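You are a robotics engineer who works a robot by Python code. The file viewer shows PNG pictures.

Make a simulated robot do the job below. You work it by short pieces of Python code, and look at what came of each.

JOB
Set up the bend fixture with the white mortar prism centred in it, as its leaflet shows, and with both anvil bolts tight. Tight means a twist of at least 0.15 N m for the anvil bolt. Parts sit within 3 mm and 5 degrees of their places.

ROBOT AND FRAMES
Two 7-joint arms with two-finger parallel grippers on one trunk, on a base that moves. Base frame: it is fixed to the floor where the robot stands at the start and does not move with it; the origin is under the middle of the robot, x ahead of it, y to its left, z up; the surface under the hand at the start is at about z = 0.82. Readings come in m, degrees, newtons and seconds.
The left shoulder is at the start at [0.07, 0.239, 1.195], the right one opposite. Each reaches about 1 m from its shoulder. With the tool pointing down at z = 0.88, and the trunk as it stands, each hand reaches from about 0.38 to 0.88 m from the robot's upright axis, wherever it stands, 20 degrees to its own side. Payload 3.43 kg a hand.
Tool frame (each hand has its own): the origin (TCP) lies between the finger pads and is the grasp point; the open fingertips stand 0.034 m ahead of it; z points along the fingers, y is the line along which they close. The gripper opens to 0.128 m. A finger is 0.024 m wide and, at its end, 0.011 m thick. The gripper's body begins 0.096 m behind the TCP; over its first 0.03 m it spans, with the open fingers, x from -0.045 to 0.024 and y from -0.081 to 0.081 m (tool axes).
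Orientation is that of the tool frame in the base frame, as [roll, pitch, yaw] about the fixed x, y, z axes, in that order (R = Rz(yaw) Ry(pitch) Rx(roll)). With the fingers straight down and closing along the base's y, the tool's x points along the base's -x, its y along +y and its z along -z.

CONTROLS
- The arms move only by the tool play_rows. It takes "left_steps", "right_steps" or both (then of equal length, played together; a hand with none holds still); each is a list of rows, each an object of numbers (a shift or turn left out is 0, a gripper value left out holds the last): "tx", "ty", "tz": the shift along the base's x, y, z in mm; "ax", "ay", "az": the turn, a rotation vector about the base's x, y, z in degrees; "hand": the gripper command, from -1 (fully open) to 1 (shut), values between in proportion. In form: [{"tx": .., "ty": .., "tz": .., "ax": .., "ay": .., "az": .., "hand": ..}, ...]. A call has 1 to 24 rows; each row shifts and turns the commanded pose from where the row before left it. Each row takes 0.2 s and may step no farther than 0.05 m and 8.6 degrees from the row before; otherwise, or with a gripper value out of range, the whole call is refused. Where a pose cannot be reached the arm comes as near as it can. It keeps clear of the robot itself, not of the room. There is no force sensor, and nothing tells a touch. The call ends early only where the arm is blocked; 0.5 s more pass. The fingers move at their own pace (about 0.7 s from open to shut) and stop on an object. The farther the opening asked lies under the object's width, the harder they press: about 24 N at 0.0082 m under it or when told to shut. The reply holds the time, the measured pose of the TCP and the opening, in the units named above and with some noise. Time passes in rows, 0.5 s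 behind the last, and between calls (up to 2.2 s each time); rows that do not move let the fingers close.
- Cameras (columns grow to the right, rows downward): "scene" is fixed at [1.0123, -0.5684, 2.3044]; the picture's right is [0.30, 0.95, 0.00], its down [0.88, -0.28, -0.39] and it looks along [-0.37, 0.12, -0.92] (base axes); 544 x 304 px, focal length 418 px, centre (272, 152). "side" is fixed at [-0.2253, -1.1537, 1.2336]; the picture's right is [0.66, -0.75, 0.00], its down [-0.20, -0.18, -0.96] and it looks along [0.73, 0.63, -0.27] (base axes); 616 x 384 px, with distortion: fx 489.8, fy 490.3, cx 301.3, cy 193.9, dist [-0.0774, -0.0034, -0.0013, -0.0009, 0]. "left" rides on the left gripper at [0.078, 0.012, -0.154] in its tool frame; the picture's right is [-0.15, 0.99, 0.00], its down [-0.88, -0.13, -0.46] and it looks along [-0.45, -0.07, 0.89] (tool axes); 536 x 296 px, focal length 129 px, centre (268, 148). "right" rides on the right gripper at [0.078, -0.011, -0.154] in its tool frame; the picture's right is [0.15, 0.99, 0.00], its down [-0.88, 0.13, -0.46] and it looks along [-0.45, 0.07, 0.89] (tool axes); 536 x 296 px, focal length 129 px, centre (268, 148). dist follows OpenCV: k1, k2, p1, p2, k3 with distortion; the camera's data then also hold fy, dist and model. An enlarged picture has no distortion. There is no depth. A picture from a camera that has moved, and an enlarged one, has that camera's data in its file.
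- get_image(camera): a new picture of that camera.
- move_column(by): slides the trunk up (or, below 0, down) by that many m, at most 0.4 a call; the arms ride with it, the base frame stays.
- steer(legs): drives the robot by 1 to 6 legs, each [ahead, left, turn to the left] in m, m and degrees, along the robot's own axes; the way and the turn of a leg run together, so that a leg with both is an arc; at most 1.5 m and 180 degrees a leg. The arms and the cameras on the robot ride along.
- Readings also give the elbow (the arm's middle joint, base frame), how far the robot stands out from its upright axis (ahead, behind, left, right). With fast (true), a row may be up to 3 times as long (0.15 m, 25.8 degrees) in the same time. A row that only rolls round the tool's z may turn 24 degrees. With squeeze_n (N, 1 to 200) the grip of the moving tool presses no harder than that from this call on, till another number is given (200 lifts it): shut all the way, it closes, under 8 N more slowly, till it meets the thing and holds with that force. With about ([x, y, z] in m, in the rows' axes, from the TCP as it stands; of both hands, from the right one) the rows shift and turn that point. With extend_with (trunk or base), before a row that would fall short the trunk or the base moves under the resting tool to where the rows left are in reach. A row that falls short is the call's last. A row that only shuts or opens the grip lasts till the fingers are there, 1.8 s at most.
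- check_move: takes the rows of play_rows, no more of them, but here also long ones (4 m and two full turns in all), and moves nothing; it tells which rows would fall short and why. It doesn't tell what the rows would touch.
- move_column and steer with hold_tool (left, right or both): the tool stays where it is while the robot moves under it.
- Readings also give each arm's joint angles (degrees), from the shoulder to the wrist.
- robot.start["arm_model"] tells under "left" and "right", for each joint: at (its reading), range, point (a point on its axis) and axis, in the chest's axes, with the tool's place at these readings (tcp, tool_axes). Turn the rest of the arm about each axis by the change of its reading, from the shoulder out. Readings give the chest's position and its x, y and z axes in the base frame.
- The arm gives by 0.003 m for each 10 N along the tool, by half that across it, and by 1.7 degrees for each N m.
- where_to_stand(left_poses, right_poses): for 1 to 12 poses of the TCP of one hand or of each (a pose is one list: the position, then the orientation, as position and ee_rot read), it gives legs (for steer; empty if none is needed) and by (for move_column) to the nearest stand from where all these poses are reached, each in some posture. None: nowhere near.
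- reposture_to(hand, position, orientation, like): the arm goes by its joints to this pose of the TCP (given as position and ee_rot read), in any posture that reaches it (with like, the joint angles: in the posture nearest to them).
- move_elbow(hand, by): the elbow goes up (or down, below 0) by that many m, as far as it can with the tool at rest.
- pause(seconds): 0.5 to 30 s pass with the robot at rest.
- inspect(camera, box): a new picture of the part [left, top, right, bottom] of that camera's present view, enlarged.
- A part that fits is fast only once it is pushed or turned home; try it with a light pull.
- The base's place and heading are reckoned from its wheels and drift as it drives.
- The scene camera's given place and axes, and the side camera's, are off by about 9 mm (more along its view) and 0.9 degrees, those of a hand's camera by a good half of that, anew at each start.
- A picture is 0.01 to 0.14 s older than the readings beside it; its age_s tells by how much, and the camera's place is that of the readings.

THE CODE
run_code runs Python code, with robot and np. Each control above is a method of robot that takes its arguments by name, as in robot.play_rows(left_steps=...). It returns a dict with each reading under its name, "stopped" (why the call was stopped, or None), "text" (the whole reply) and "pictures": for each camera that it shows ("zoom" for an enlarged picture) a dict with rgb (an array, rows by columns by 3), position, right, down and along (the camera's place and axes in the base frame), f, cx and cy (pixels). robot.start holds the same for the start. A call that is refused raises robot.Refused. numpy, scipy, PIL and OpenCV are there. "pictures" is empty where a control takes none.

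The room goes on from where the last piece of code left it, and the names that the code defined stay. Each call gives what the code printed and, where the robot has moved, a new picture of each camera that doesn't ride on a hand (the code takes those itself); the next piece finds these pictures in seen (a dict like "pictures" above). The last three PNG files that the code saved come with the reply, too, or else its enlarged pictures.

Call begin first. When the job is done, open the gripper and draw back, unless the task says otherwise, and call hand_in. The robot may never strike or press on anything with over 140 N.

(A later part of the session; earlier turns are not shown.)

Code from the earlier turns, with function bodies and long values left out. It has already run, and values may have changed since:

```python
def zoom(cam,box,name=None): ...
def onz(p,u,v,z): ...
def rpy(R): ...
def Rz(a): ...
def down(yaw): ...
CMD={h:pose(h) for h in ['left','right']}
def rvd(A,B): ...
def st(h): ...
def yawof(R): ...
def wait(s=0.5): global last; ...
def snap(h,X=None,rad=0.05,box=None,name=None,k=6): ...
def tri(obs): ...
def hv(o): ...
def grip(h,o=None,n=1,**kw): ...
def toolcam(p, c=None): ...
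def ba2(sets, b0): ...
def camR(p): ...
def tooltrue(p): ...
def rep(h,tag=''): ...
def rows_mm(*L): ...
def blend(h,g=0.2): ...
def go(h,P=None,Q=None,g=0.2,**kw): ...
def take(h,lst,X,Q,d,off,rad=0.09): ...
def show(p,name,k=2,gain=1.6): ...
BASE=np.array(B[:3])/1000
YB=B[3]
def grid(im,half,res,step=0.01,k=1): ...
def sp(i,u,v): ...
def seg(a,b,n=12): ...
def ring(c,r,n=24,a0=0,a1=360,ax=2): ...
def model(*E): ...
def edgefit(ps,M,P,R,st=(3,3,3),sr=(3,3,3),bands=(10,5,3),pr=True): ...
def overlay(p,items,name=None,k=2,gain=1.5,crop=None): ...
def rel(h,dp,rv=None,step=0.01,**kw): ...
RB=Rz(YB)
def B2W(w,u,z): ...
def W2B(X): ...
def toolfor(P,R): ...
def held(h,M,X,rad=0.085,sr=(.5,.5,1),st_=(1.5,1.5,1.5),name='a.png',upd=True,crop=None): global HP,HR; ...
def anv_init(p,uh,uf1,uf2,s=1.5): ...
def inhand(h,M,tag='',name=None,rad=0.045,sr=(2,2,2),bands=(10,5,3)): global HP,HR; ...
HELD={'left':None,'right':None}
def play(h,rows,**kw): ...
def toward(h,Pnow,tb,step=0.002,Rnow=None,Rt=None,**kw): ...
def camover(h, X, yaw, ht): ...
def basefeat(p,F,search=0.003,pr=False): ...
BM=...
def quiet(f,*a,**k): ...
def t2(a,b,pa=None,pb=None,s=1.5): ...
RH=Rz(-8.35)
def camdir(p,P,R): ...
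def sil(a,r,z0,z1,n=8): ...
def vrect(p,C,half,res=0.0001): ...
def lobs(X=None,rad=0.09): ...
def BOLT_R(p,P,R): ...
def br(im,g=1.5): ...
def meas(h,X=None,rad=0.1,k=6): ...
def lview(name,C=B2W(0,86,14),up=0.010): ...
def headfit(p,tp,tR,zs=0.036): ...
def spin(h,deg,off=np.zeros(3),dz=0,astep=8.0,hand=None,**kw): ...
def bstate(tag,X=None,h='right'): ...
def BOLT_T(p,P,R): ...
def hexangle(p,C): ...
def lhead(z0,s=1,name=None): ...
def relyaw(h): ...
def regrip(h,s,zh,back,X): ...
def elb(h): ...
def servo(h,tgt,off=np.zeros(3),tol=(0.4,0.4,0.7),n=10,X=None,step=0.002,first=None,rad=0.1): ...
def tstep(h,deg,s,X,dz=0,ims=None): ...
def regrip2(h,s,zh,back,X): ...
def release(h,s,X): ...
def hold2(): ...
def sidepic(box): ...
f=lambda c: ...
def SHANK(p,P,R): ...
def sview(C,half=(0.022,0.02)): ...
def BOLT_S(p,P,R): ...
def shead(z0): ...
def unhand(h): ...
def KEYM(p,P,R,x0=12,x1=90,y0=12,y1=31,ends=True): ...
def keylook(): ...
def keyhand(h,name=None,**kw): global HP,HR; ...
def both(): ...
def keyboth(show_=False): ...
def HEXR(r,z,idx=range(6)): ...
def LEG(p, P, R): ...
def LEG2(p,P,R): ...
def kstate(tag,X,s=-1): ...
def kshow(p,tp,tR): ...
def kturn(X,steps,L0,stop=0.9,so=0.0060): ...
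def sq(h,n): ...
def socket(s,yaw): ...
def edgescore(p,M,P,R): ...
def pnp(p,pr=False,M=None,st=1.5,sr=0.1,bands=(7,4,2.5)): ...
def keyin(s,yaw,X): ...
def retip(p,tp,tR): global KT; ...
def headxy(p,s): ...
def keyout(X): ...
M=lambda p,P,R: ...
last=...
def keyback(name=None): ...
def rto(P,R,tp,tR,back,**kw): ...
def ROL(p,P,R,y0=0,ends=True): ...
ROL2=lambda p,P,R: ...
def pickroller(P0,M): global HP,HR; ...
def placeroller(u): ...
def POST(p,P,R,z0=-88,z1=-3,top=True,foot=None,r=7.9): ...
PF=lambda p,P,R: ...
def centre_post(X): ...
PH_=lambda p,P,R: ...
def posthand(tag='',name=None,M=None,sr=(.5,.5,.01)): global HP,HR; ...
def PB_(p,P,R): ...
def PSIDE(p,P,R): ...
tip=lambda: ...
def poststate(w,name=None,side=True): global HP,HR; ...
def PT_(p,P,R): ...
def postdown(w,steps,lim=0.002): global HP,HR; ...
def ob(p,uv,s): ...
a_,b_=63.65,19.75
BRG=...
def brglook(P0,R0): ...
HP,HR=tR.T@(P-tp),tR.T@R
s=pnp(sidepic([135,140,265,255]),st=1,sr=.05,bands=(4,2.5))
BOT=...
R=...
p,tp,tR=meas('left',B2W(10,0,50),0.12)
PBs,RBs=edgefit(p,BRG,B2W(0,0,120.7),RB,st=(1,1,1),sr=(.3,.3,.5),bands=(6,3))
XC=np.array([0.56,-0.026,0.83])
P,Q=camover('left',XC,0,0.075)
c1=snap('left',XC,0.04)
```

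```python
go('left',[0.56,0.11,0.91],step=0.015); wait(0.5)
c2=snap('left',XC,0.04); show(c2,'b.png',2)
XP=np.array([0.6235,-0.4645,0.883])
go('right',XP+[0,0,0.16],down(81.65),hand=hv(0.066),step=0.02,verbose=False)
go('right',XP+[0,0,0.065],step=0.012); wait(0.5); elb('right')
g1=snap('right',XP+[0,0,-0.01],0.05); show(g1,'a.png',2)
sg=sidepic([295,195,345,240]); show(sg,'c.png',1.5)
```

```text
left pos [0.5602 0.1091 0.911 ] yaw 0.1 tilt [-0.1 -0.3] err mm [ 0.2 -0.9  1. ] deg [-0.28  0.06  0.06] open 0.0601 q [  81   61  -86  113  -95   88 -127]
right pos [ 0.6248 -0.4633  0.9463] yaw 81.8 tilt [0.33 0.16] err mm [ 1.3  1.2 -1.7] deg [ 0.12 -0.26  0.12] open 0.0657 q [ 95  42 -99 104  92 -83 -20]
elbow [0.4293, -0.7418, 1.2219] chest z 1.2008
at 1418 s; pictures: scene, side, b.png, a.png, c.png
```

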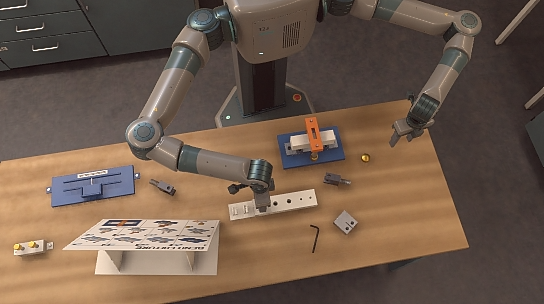

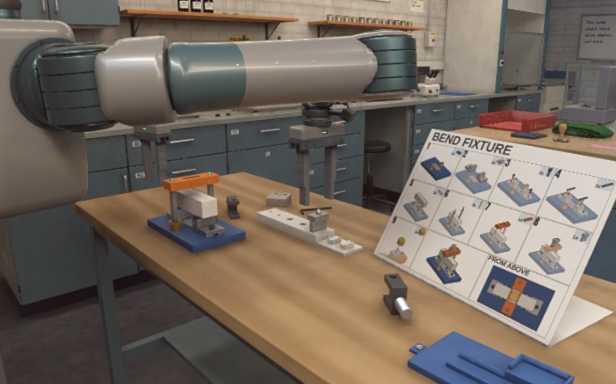

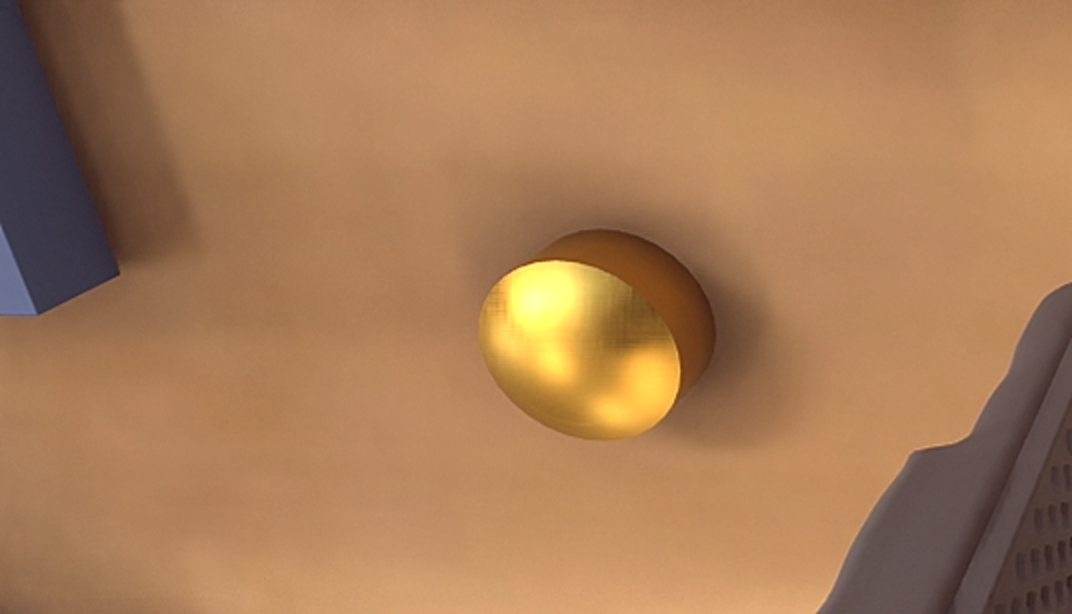

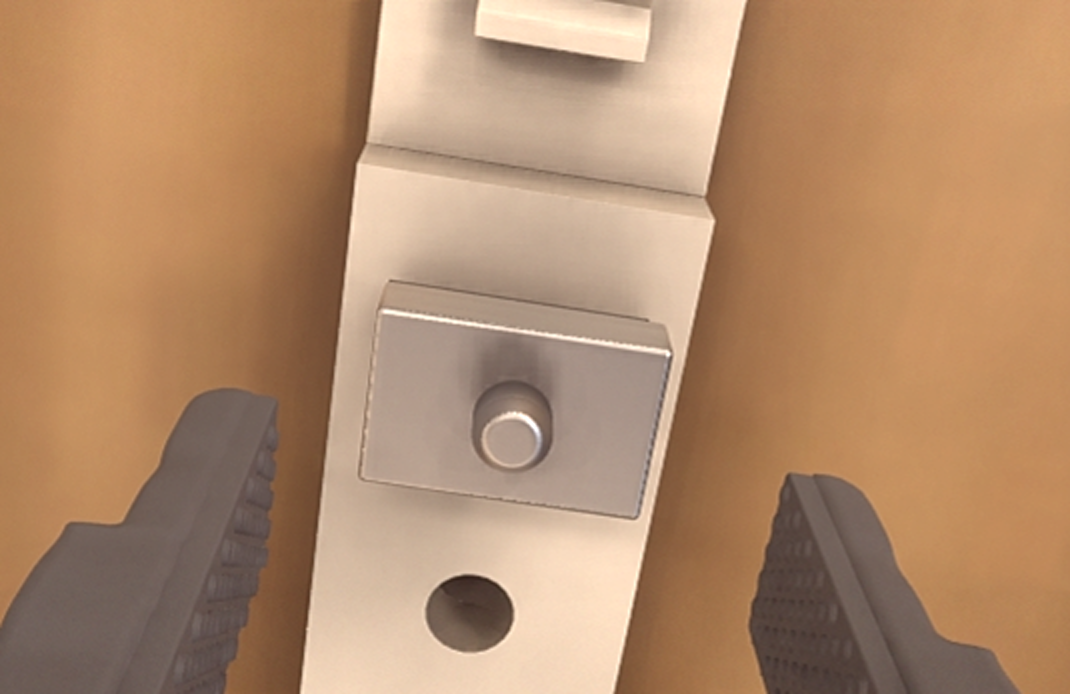

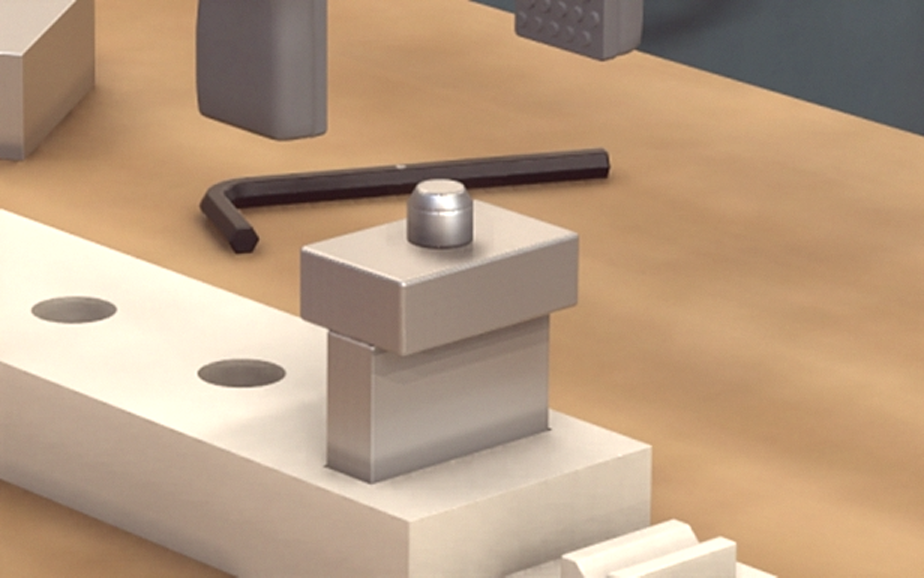

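```python
for a1,b1_ in [((379,309),(579,234)),((672,353),(403,283)),((638,519),(300,249)),((511,440),(440,187)),((665,322),(403,354))]:
    print(*tri([ob(g1,a1,2),ob(sg,b1_,1.5)]))
pts=np.array([onz(*ob(g1,uv,2),0.883) for uv in [(378,308),(673,352),(639,520),(358,480)]]); c=pts.mean(0); print(c,np.round((pts-c)@RH*1000,2))
HEAD=model(seg([-22,-14,0],[22,-14,0],12),seg([-22,14,0],[22,14,0],12),seg([-22,-14,0],[-22,14,0],8),seg([22,-14,0],[22,14,0],8))
P,R=edgefit(g1,HEAD,c,RH,st=(2,2,1),sr=(.2,.2,1),bands=(6,3)); print(P,rpy(R))
overlay(g1,[(HEAD,P,R)],'a.png',k=3,crop=100)
HB=model(seg([-22,-14,-14],[22,-14,-14],12),seg([-22,-14,-14],[-22,14,-14],8),seg([-22,-6,-14],[-22,-6,-38],8),seg([-22,6,-14],[-22,6,-38],8),seg([22,-6,-14],[22,-6,-38],8),ring([0,0,0],6,12),ring([0,0,10],4,12))
P2,R2=edgefit(sg,HEAD,P,R,st=(2,2,2),sr=(.1,.1,.1),bands=(10,6,3))
overlay(sg,[(HEAD,P2,R2),(HB,P2,R2)],'b.png',k=3,crop=100)
```

```text
[ 0.646  -0.4813  0.8829] [array([-0.7, -1.1]), array([-1.3, -0.3])]
[ 0.6027 -0.4752  0.8832] [array([-0.5, -0.9]), array([-1.1, -0.4])]
[ 0.6065 -0.448   0.8829] [array([-0.4, -0.8]), array([-0.9, -0.4])]
[ 0.6263 -0.4649  0.8932] [array([-0.1, -0.2]), array([-0.2, -0.1])]
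[ 0.6026 -0.4756  0.8698] [array([-0.1, -0.3]), array([-0.3, -0.1])]
[ 0.6261 -0.4644  0.883 ] [[ 22.04 -13.7    0.  ]
 [-21.9  -13.89   0.  ]
 [-22.12  13.73   0.  ]
 [ 21.99  13.87   0.  ]]
fit [ 0.1   0.66 -1.39 -0.3   0.09 -0.81] n 40 inl 0.65 sd [0.07 0.18 0.47 0.19 0.2  0.22]
[ 0.6262 -0.4638  0.8816] [-0.3106  0.0463 -9.1625]
fit [ 1.14 -1.22  0.94  0.03  0.01  0.02] n 40 inl 0.75 sd [1.42 1.13 0.6  0.09 0.08 0.1 ]
at 1418 s; pictures: a.png, b.png
```

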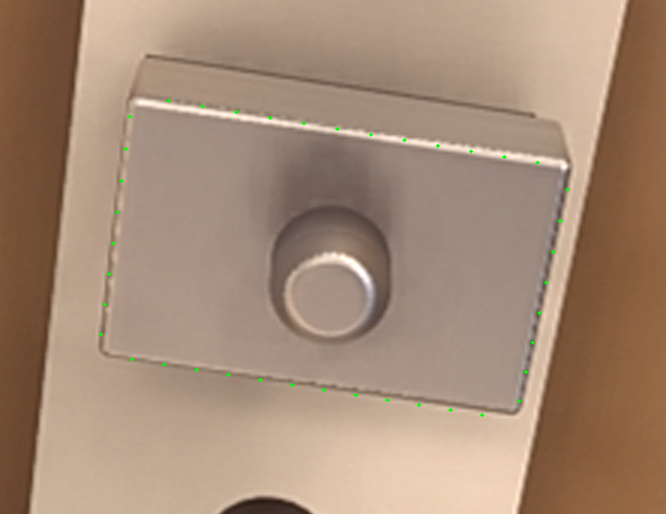

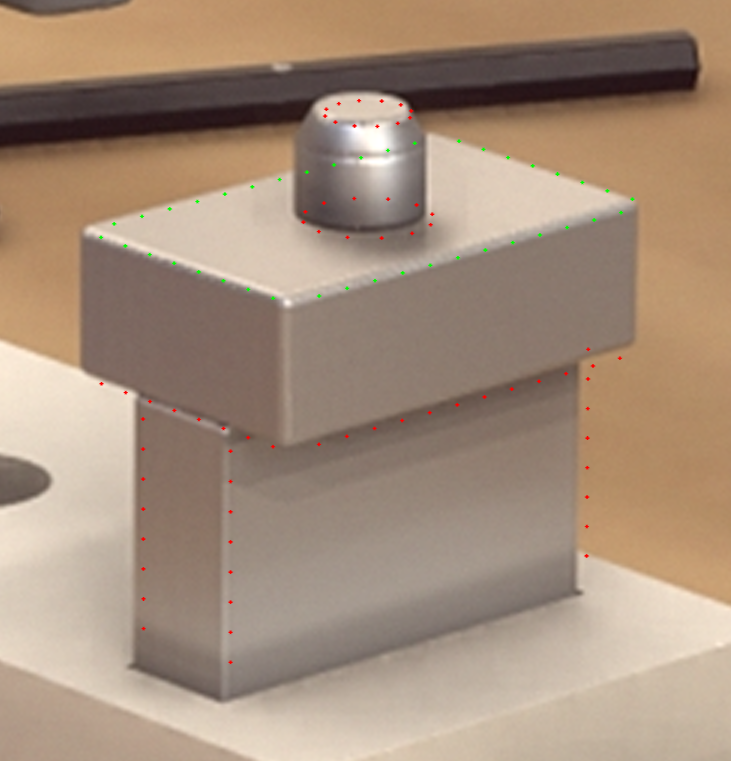

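```python
HEAD=model(seg([-21.9,-13.8,0],[21.9,-13.8,0],12),seg([-21.9,13.8,0],[21.9,13.8,0],12),seg([-21.9,-13.8,0],[-21.9,13.8,0],8),seg([21.9,-13.8,0],[21.9,13.8,0],8),ring([0,0,10.4],4,12))
X=np.array([0.6261,-0.4645,0.883]); tp,tR=tooltrue(g1)
e=X+[0,0,0.0215]-tp; print(e); rel('right',e,step=0.005,verbose=False); wait(0.5)
for k in range(7):
    p=snap('right',X+[0,0,-0.01],0.045); tp,tR=tooltrue(p)
    P,R=edgefit(p,HEAD,X,RH,st=(2,2,.5),sr=(.1,.1,.1),bands=(10,5,3),pr=False); g=tR.T@(P-tp); print('head in tool',np.round(g*1000,2),np.round(np.degrees(tR[:2,2]),2),yawof(tR)-rpy(R)[2])
    if abs(g[1])<0.0005 and abs(g[0])<0.0008 and abs(g[2]-0.0213)<0.001: break
    e=P+[0,0,0.0213]-tp; rel('right',e if np.linalg.norm(e)>0.002 else e*0.6,step=0.0008,verbose=False); wait(0.5); X=P
overlay(p,[(HEAD,P,R)],'a.png',k=2)
show(sidepic([295,195,345,240]),'b.png',1.5)
```

```text
[ 0.0017 -0.0029 -0.0423]
head in tool [-0.73 -0.04 20.83] [0.21 0.04] 90.15010054083957
at 1421 s; pictures: scene, side, a.png, b.png
```

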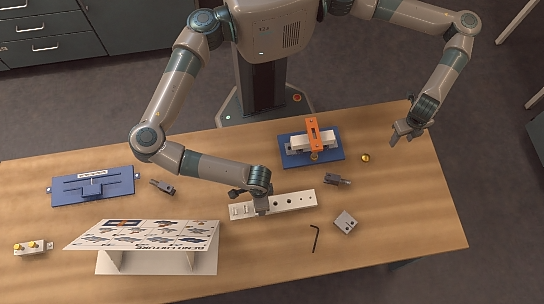

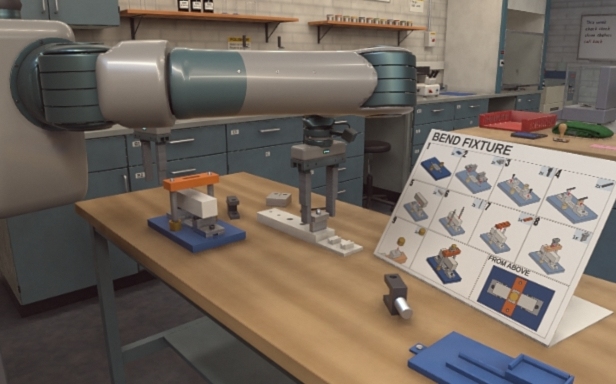

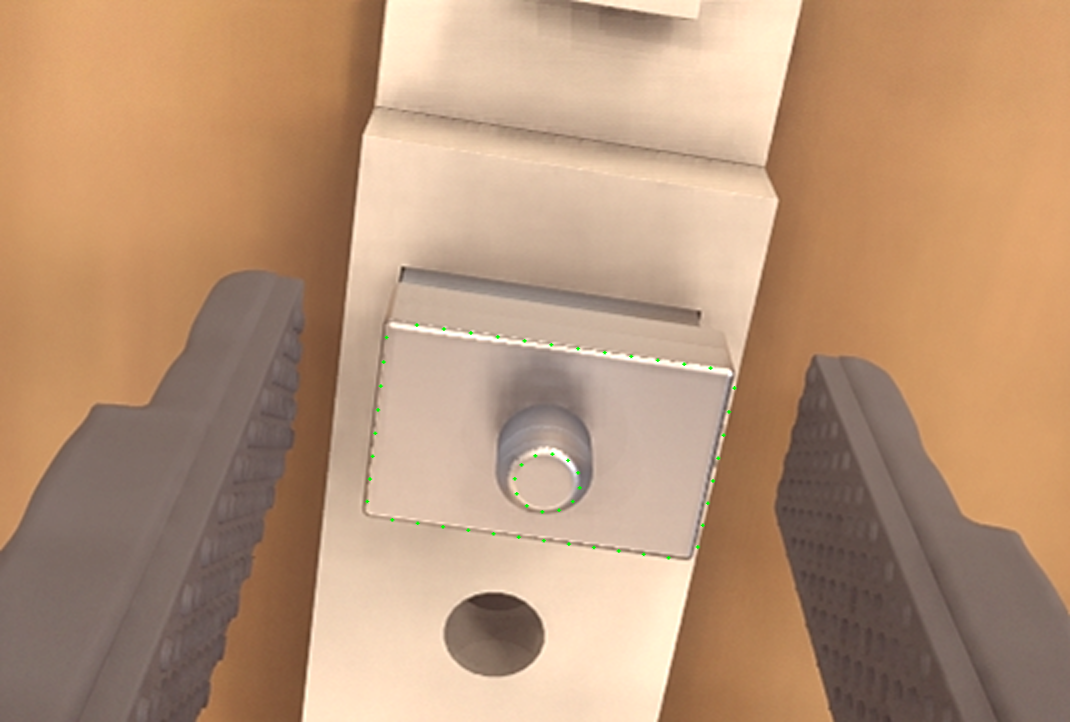

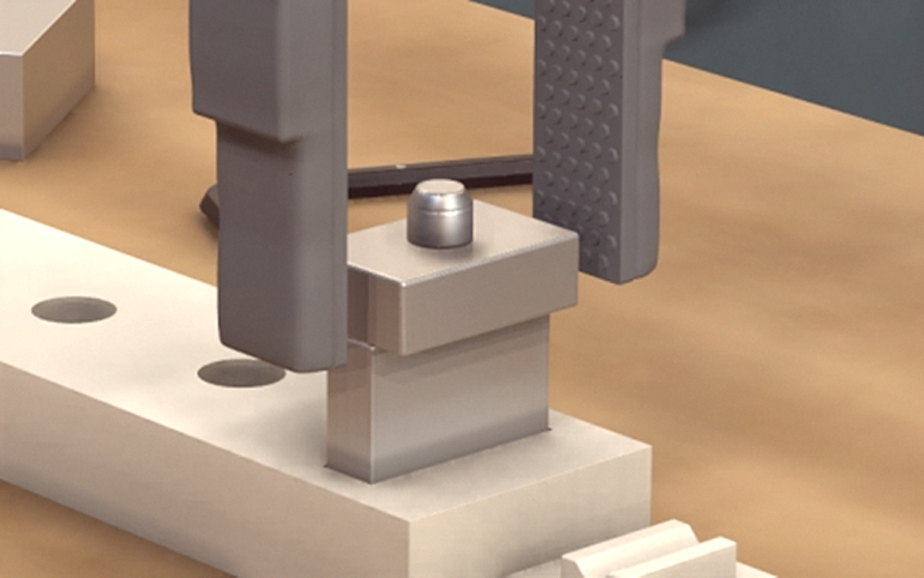

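```python
HP,HR=tR.T@(P-tp),tR.T@R
grip('right',0.054,2); sq('right',6); wait(0.5); sq('right',200); HELD['right']=last['right_opening']
inhand('right',HEAD,'gripped',sr=(.5,.3,.3),bands=(5,3))
rel('right',[0,0,0.010],step=0.002,verbose=False); wait(0.5); inhand('right',HEAD,'10',sr=(.5,.3,.3),bands=(5,3))
s0=sidepic([255,160,365,260])
rel('right',[0,0,0.014],step=0.002,verbose=False); rel('right',[0,0,0.016],step=0.004); wait(0.5)
g2=inhand('right',HEAD,'40','a.png',sr=(.5,.3,.3),bands=(5,3))
sg2=sidepic([295,182,345,232]); show(sg2,'b.png',1.5); show(s0,'c.png',1)
```

```text
right opening 0.0535
squeeze 6 opening 0.0438
squeeze 200 opening 0.0435
gripped t 1424.7 in tool [-2.14  0.   23.73] tilt [-0.08 -1.04] open 0.0435
10 t 1426.6 in tool [-2.52  0.02 24.  ] tilt [-0.04 -0.7 ] open 0.0435
right pos [ 0.6257 -0.4668  0.9451] yaw 81.8 tilt [ 0.08 -0.11] err mm [ 0.3  0.3 -0.2] deg [-0.17  0.03  0.1 ] open 0.0435 q [  95   42 -100  104   92  -83  -21]
40 t 1430.2 in tool [-2.73  0.02 24.48] tilt [-0.   -0.64] open 0.0435
at 1430 s; pictures: scene, side, a.png, b.png, c.png
```

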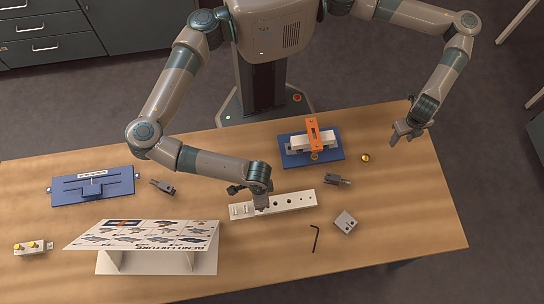

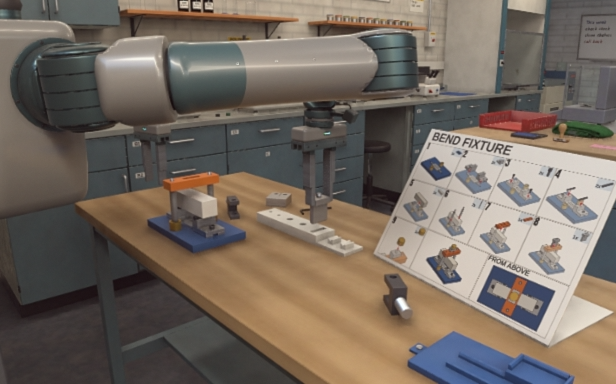

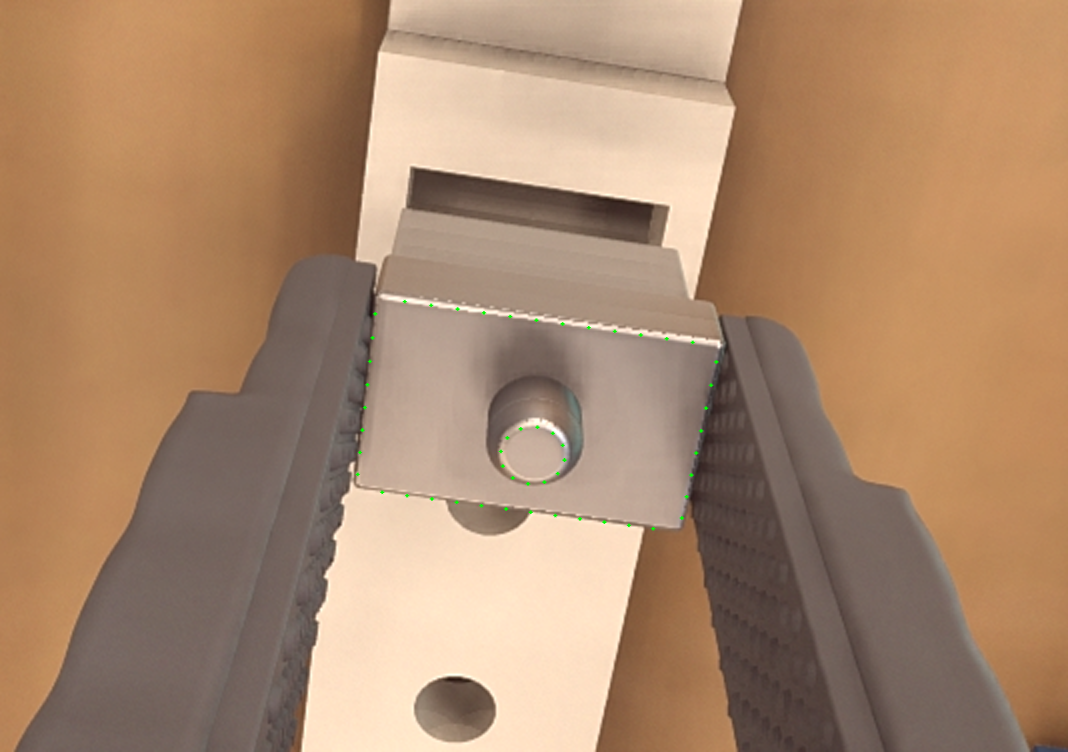

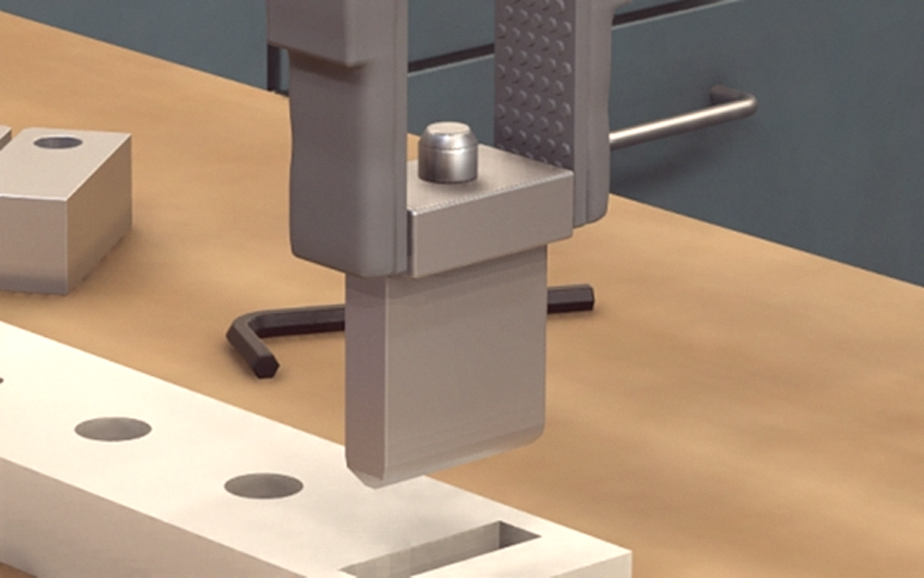

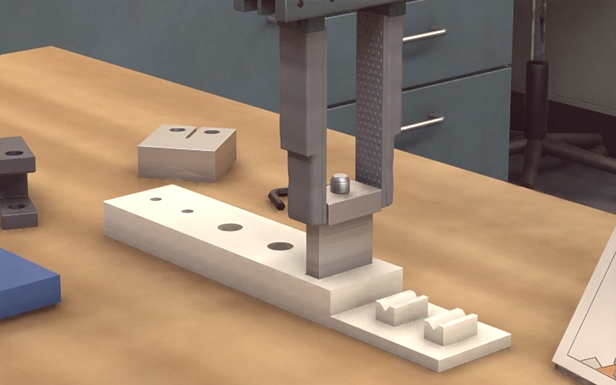

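```python
HR0=np.array([[0,-1,0],[-1,0,0],[0,0,-1.]]); print(np.round(HR,3))
def plhand(p,tag=''):
    q=toolcam(p); P,R=edgefit(q,HEAD,np.array([-0.0009,0,0.021]),HR0,st=(2,1,.02),sr=(.02,.02,.5),bands=(8,5,3),pr=False); print(tag,np.round(P*1000,2),np.round(rvd(R,HR0),2),last['right_opening']); return P,R
plhand(g2,'40'); wait(3)
hs=lambda:snap('right',CMD['right'][0]+[0,0,-0.03],0.045)
plhand(hs(),'3s')
Q=down(YB+90)
go('right',[0.60,-0.43,0.975],step=0.008,g=0.1,verbose=False)
go('right',[0.53,-0.36,1.0],Q,step=0.012,g=0.1,verbose=False); wait(0.5); plhand(hs(),'mid')
go('right',[0.49,-0.33,1.07],Q,step=0.012,g=0.1,verbose=False)
go('right',B2W(0,0,228),Q,step=0.012,g=0.1); wait(0.5)
HP,HR=plhand(hs(),'over')
p,tp,tR=meas('right',B2W(0,0,60),0.12); print(W2B(tp+tR@HP))
PBs,RBs=edgefit(p,BRG,PBs,RBs,st=(1,1,1),sr=(.3,.3,.5),bands=(5,3)); print(W2B(PBs),rvd(RBs,RB))
overlay(p,[(HEAD,tp+tR@HP,tR@HR),(BRG,PBs,RBs)],'a.png',k=2,crop=150)
show(sidepic([150,125,240,200]),'b.png',1.5)
```

```text
[[-0.005 -1.    -0.   ]
 [-1.     0.005 -0.011]
 [ 0.011  0.    -1.   ]]
40 [-0.66 -0.45 21.  ] [ 0.   -0.   -0.18] 0.0435
3s [-0.67 -0.04 21.  ] [-0.  -0.  -0.2] 0.0435
mid [-0.53 -0.44 21.  ] [ 0.    0.   -0.14] 0.0435
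right pos [ 0.4585 -0.2078  1.0686] yaw 81.8 tilt [ 0.07 -0.21] err mm [-1.1  1.3 -1. ] deg [-0.21 -0.07  0.18] open 0.0435 q [106  13 -90 117 105 -87  22]
over [-0.56 -0.42 21.  ] [ 0.    0.   -0.17] 0.0435
[ -1.5221   1.1649 206.4489]
fit [ 0.44 -0.45 -0.35 -0.17 -0.07 -0.02] n 92 inl 0.78 sd [0.07 0.08 0.21 0.27 0.25 0.1 ]
[  0.3587  -0.6917 120.5698] [-0.1959  0.0699 -0.2141]
at 1443 s; pictures: scene, side, a.png, b.png
```

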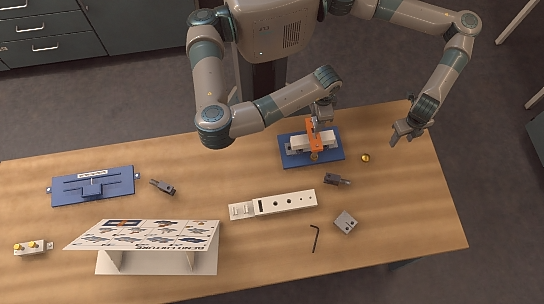

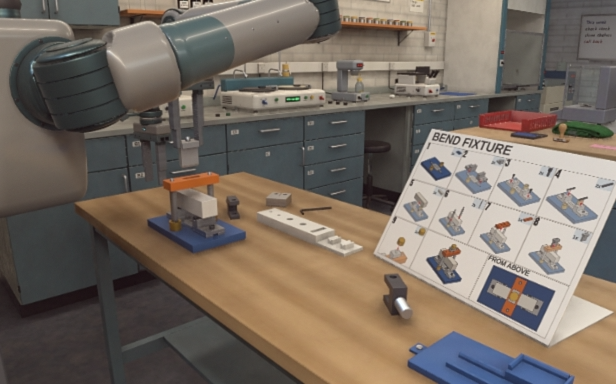

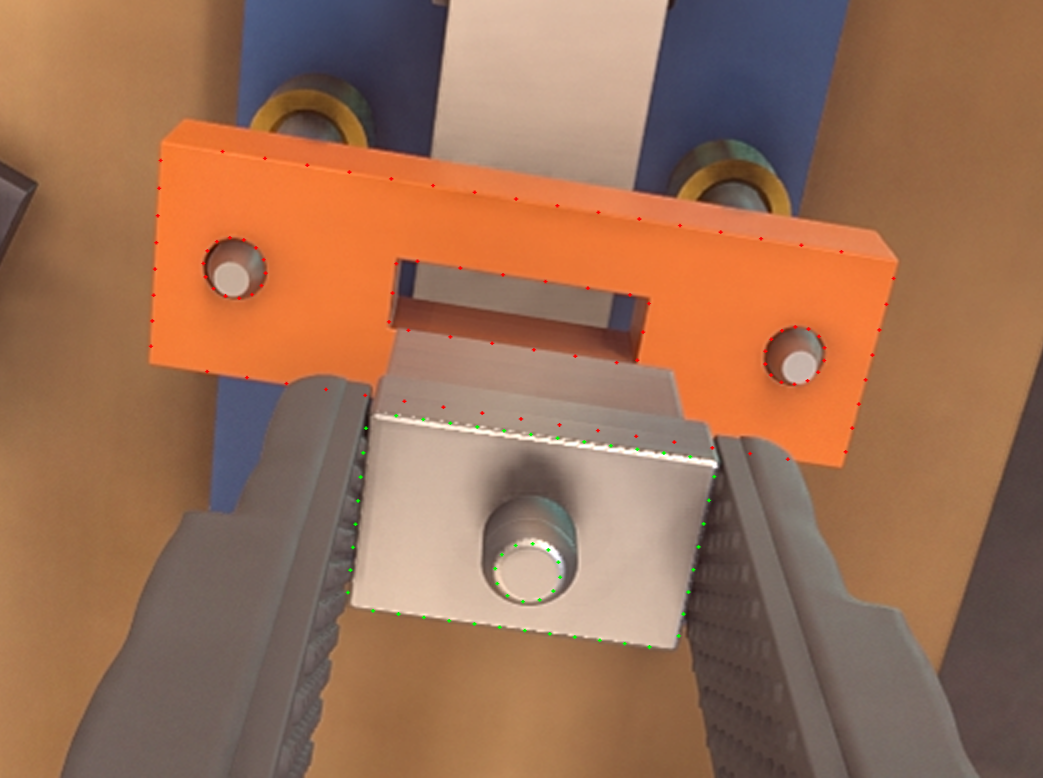

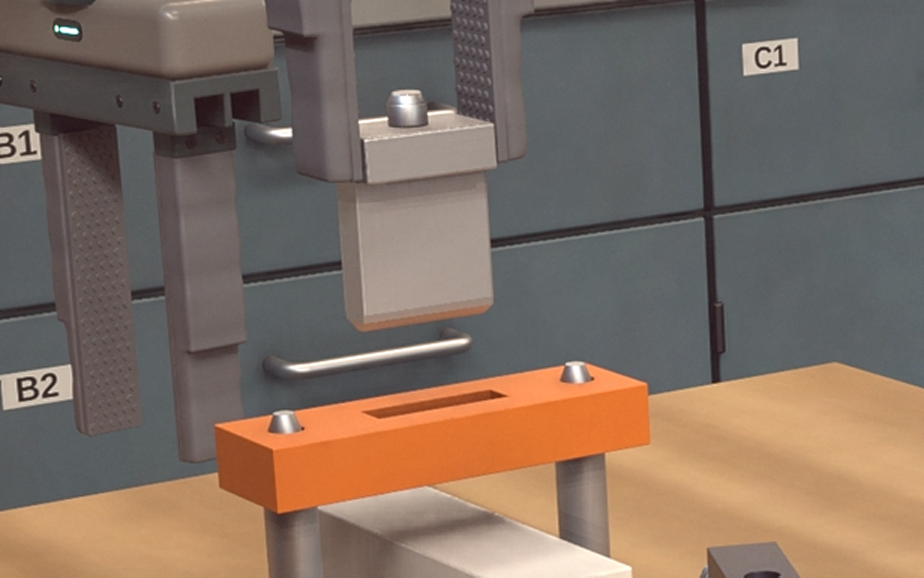

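```python
HP=np.array([-0.0007,-0.0001,0.021])
rel('right',[0.001,-0.0015,-0.021],rv=[0.15,0,-0.3],step=0.004,verbose=False); wait(0.5)
NOSE=HP+np.array([0,0,0.057])
r_=servo('right',(0.1,-0.5,124),NOSE,tol=(.4,.5,1.2),n=8,X=B2W(0,0,40),step=0.001,rad=0.12)
p,tp,tR=r_
BL=model(seg([-22,-6,-51],[22,-6,-51]),seg([-22,-6,-51],[-22,-6,-35],4),seg([22,-6,-51],[22,-6,-35],4))
overlay(p,[(HEAD,tp+tR@HP,tR@HR),(BRG,PBs,RBs),(BL,tp+tR@HP,tR@HR)],'a.png',k=2.5,crop=50)
show(sidepic([160,145,220,195]),'b.png',1.5)
```

```text
at [  0.18  -0.71 129.4 ] tilt [0.08 0.67] yaw 89.77 try 0
  at [ -0.35  -0.99 126.08] tilt [0.22 1.15] yaw 89.77 try 1
  at [ -0.33  -1.09 124.85] tilt [0.22 1.37] yaw 89.73 try 2
  at [  0.87   0.85 119.85] tilt [-0.07  0.25] yaw 89.72 try 3
  at [  0.59  -0.48 126.95] tilt [0.17 0.91] yaw 89.77 try 4
  at [  0.65  -0.69 124.29] tilt [0.09 1.36] yaw 89.79 try 5
  at [ -0.38  -0.21 124.37] tilt [0.18 1.21] yaw 89.74 try 6
at 1455 s; pictures: scene, side, a.png, b.png
```

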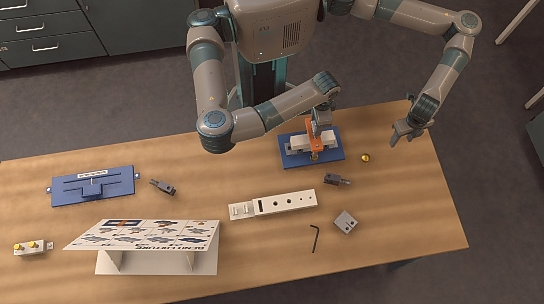

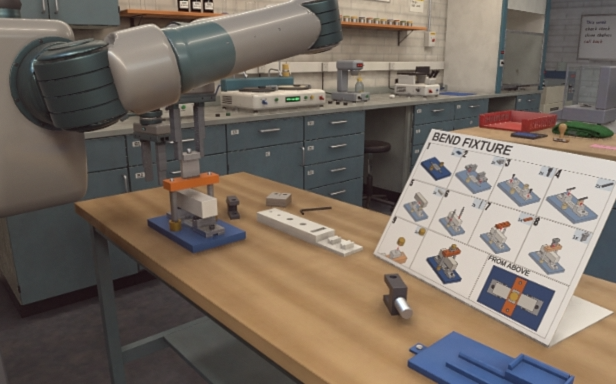

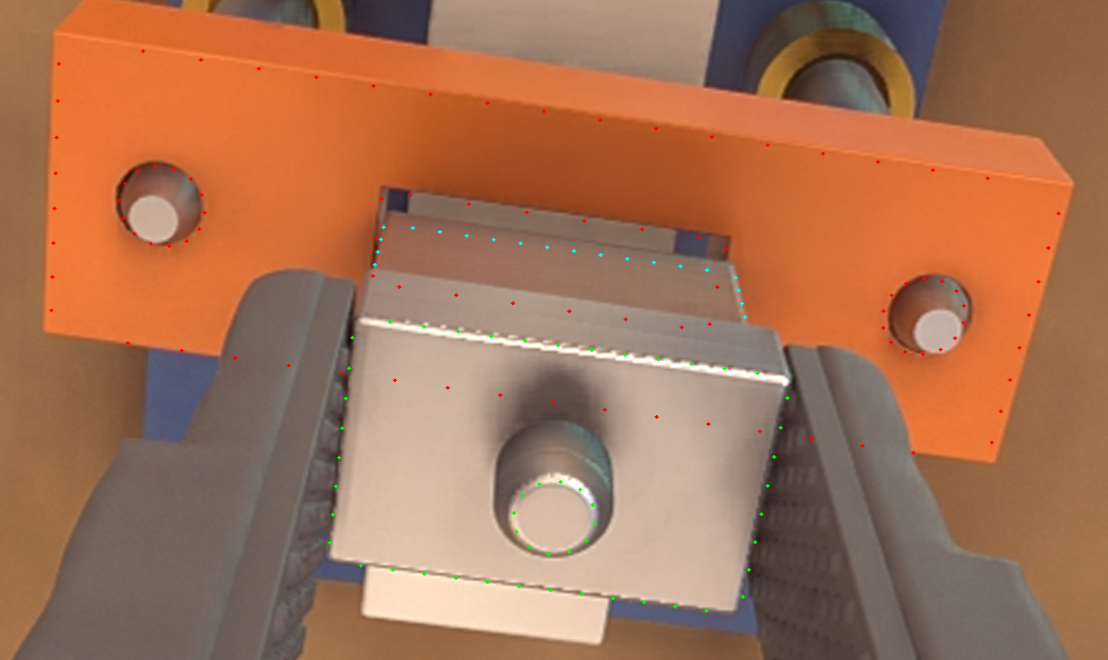

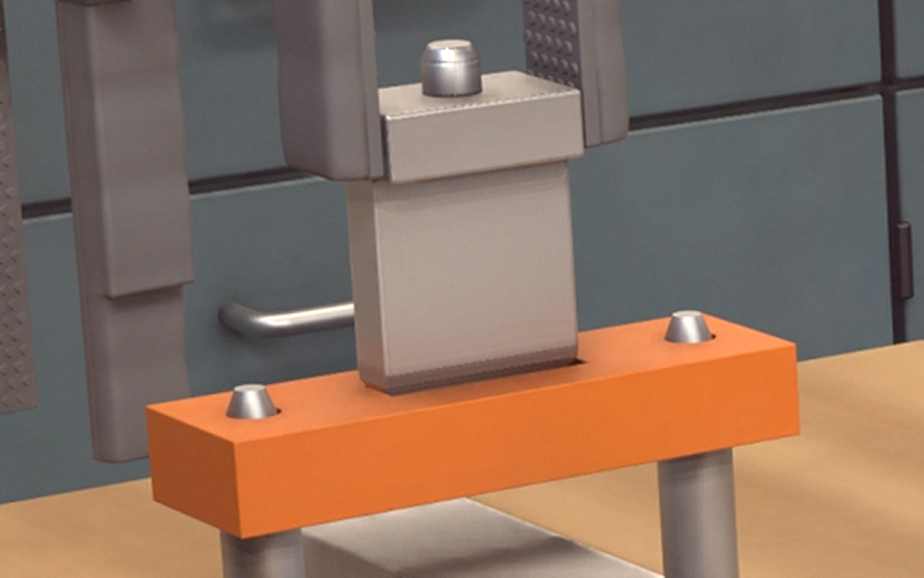

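```python
keep=(BRG[0][:,1]<0.001)|(np.abs(BRG[0][:,0])>0.04)&(BRG[0][:,1]<0.015)
Rrel=Rz(-0.2); BRb=(BRG[0][keep]@Rrel.T+np.array([0,-0.0004,0.1207]),BRG[1][keep]@Rrel.T)
kb=BM[0][:,1]<-0.03; print(kb.sum(),keep.sum())
BM2=model((BM[0][kb],BM[1][kb]),BRb)
def meas2(h='right'):
    p=pnp(snap(h,B2W(0,-20,60),0.12),M=BM2); tp,tR=tooltrue(p); return p,tp,tR
p,tp,tR=meas2(); print('nose',W2B(tp+tR@NOSE),'head',W2B(tp+tR@HP),np.degrees(tR[:2,2]),yawof(tR)-YB,(tp-CMD['right'][0])*1000); st('right')
overlay(p,[(HEAD,tp+tR@HP,tR@HR),(BM2,BASE,RB),(BL,tp+tR@HP,tR@HR)],'a.png',k=2,crop=50)
```

```text
42 68
nose [ -0.7844   1.741  121.1981] head [ -0.9353   1.4992 178.1974] [0.1855 0.2184] 89.7795846290784 [-1.2738  2.0725 -0.7298]
right pos [ 0.4592 -0.209   1.0414] yaw 81.4 tilt [0.13 0.18] err mm [-0.7  1.3 -0.2] deg [ 0.05 -0.12  0.06] open 0.0435 q [103  13 -91 118 102 -85  23]
at 1455 s; pictures: a.png
```

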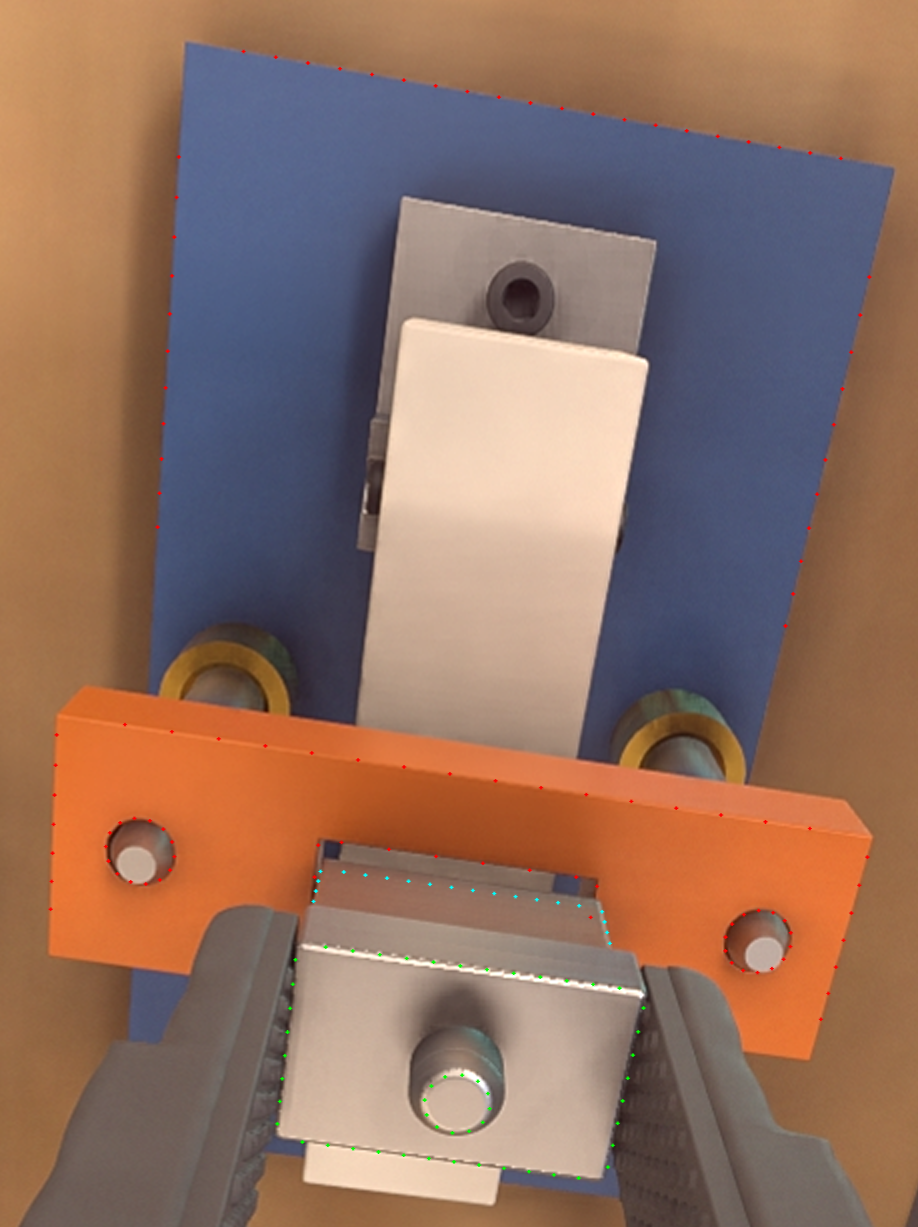

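```python
BRS=model(seg([-a_,-b_,0],[a_,-b_,0],14),seg([-a_,-b_,-20],[a_,-b_,-20],14),seg([-a_,-b_,0],[-a_,b_,0],8),seg([-a_,-b_,-20],[-a_,b_,-20],8),seg([a_,-b_,0],[a_,b_,0],8),
   seg([-a_,-b_,0],[-a_,-b_,-20],8),seg([a_,-b_,0],[a_,-b_,-20],8),seg([-a_,b_,0],[-a_,b_,-20],8))
BRSb=(BRS[0]@Rrel.T+np.array([0,-0.0004,0.1207]),BRS[1]@Rrel.T)
def sideB(box=[160,140,222,195]): return pnp(sidepic(box),M=BRSb,st=2,sr=.03,bands=(12,6,3))
s=sideB()
PLS=model(seg([-22,6,-15],[-22,6,-50]),seg([-22,-6,-15],[-22,-6,-50]),seg([22,-6,-15],[22,-6,-50]),seg([-22,-14,-13],[22,-14,-13]),seg([-22,-14,0],[22,-14,0]),sil(242,6,1,6,4),seg([-22,-6,-52],[22,-6,-52]))
P,R=tp+tR@HP,tR@HR
overlay(s,[(BRSb,BASE,RB),(PLS,P,R)],'a.png',k=3,crop=30)
P2,R2=edgefit(s,(PLS[0][:-12],PLS[1][:-12]),P,R,st=(.3,2,2),sr=(2,.1,.1),bands=(6,3)); print(W2B(P2),W2B(P2+R2@[0,0,-0.057]))
```

```text
fit [ 0.05 -0.82  0.77  0.64 -0.01 -0.01] n 68 inl 0.99 sd [0.29 0.41 0.13 0.25 0.1  0.09]
[ -0.7617   0.6954 178.965 ] [ -0.6972   1.5641 121.9716]
at 1455 s; pictures: a.png
```

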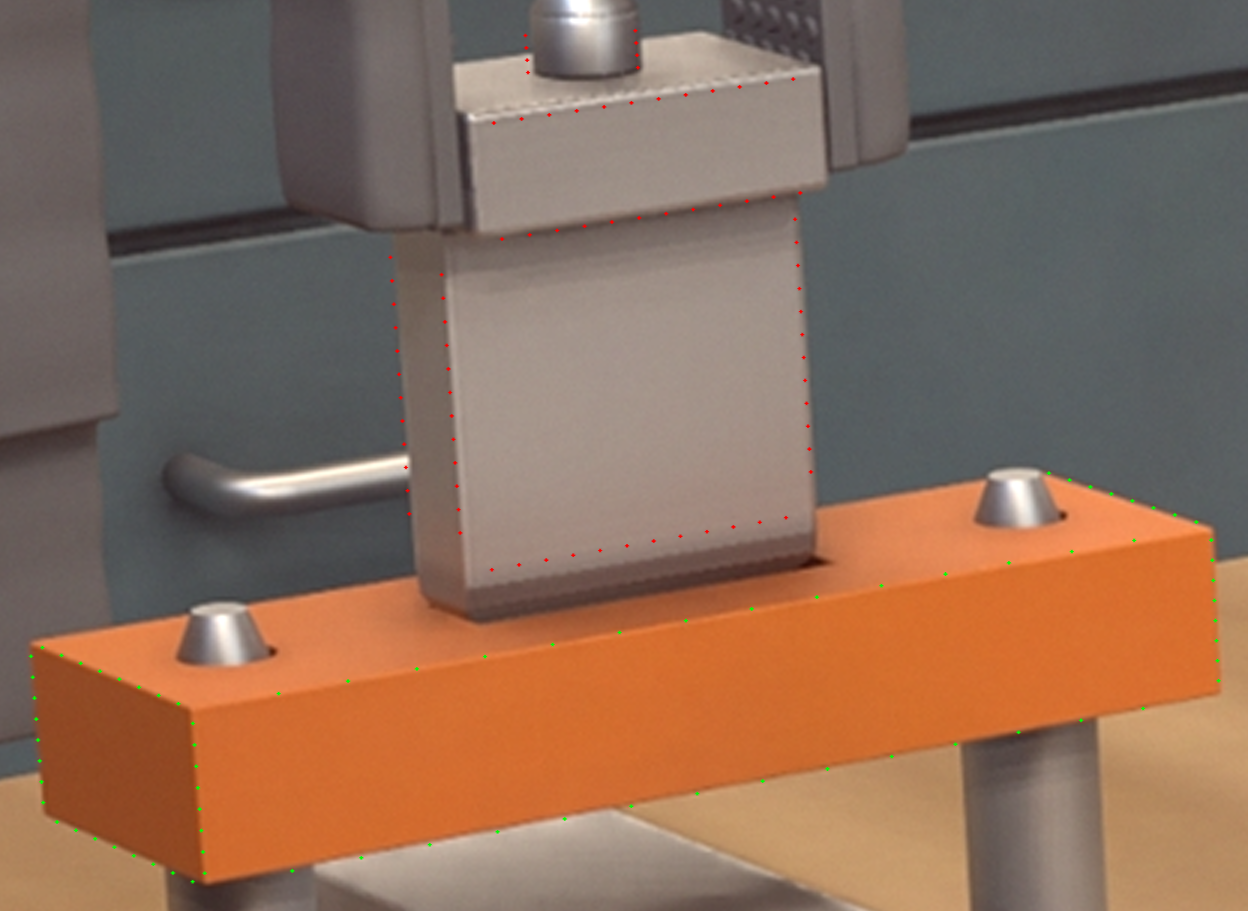

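```python
def plst():
    p,tp,tR=meas2(); d=(tp-CMD['right'][0])*1000
    print('head',np.round(W2B(tp+tR@HP),2),'nose',np.round(W2B(tp+tR@NOSE),2),'tilt',np.round(np.degrees(tR[:2,2]),2),'yaw %.2f'%(yawof(tR)-YB),'true-cmd',np.round(d,1)); return p,tp,tR,d
for k in range(5):
    e=np.array([0,-0.2,0])-W2B(tp+tR@NOSE); e[2]=0
    if np.abs(e).max()<0.5: break
    rel('right',RB@e/1000*(0.9 if k==0 else 0.6),step=0.0005,verbose=False); wait(0.5); p,tp,tR,d=plst()
for dz in (0.004,0.004,0.008,0.01):
    rel('right',[0,0,-dz],step=0.001,verbose=False); wait(0.5); p,tp,tR,d=plst()
    if d[2]>1.8: print('blocked'); break
overlay(p,[(HEAD,tp+tR@HP,tR@HR),(BRb,BASE,RB)],'a.png',k=2,crop=50)
show(sidepic([160,150,225,205]),'b.png',1.5)
```

```text
head [  0.24  -0.62 178.49] nose [  0.39  -0.46 121.49] tilt [0.18 0.14] yaw 89.73 true-cmd [-0.9  1.7 -0.4]
head [  0.02  -0.38 174.82] nose [  0.24  -0.3  117.82] tilt [0.23 0.05] yaw 89.80 true-cmd [-1.1  2.  -0.1]
head [ -0.17  -0.31 170.92] nose [  0.01  -0.27 113.92] tilt [0.19 0.01] yaw 89.76 true-cmd [-1.2  2.1 -0. ]
head [ -0.3   -0.25 161.96] nose [ -0.18  -0.21 104.96] tilt [0.12 0.02] yaw 89.79 true-cmd [-1.3  2.2 -1. ]
head [ -0.39  -0.15 152.89] nose [-0.21  0.1  95.89] tilt [0.21 0.22] yaw 89.71 true-cmd [-1.4  2.2 -0. ]
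at 1464 s; pictures: scene, side, a.png, b.png
```

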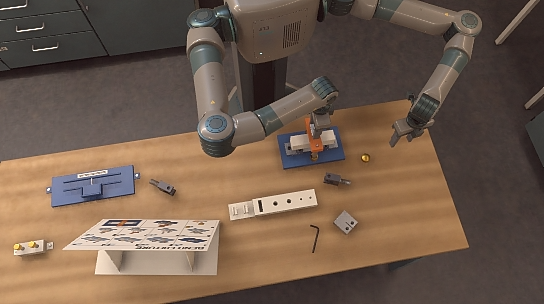

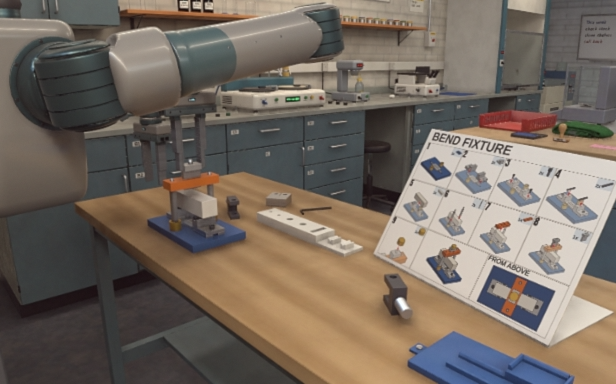

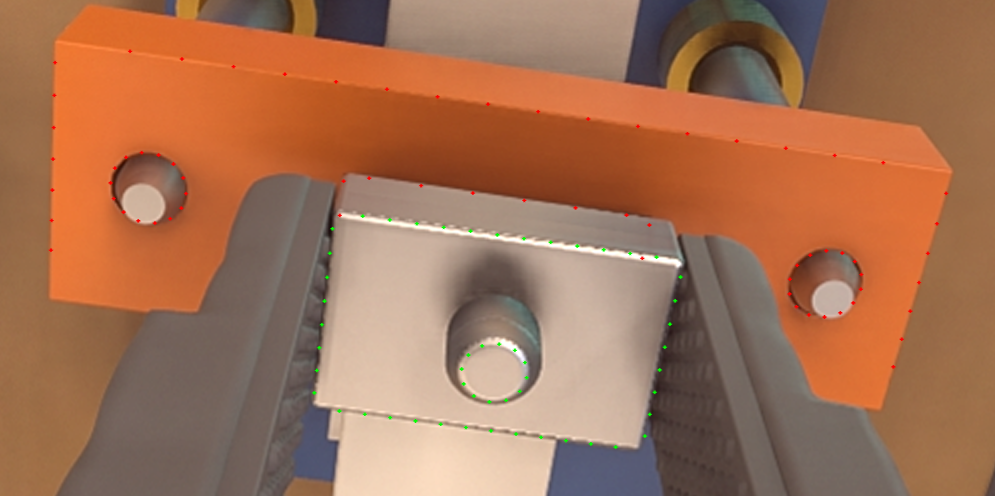

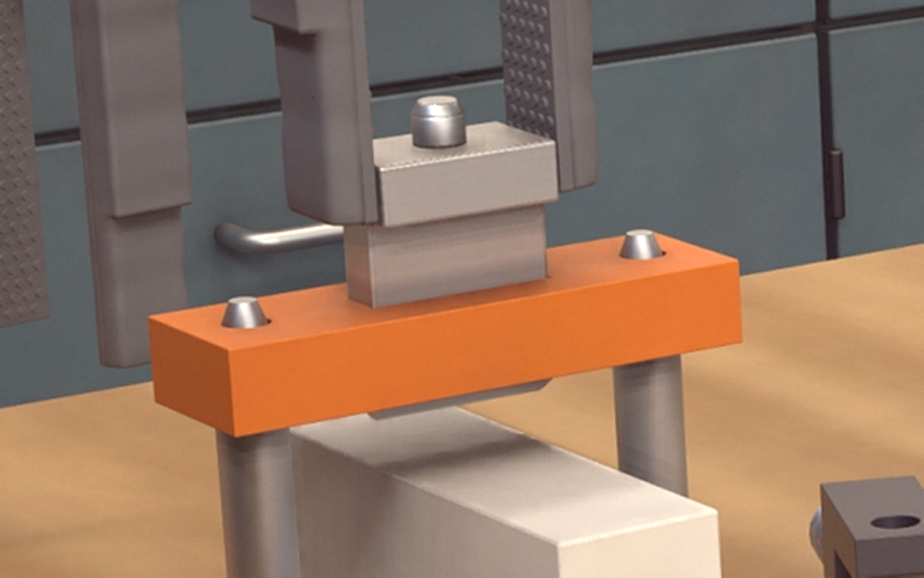

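```python
for dz in (0.008,0.002,0.002,0.0015,0.0015,0.0015):
    rel('right',[0,0,-dz],step=0.0007 if dz<0.005 else 0.001,verbose=False); wait(0.5); p,tp,tR,d=plst()
    if d[2]>1.2: print('resting'); break
overlay(p,[(HEAD,tp+tR@HP,tR@HR),(BRb,BASE,RB)],'a.png',k=2,crop=50)
show(sidepic([160,155,225,210]),'b.png',1.5)
```

```text
head [ -0.36  -0.25 143.95] nose [-0.27 -0.22 86.95] tilt [0.09 0.02] yaw 89.74 true-cmd [-1.4  2.2 -1. ]
head [  0.15  -0.27 142.73] nose [ 0.32 -0.27 85.73] tilt [ 0.18 -0.02] yaw 89.77 true-cmd [-0.9  2.1 -0.2]
head [  0.14  -0.26 141.36] nose [ 0.32 -0.25 84.36] tilt [ 0.17 -0.02] yaw 89.75 true-cmd [-0.9  2.1  0.4]
head [  0.03  -0.26 141.25] nose [ 0.27 -0.27 84.25] tilt [ 0.24 -0.04] yaw 89.74 true-cmd [-1.   2.1  1.8]
resting
at 1471 s; pictures: scene, side, a.png, b.png
```

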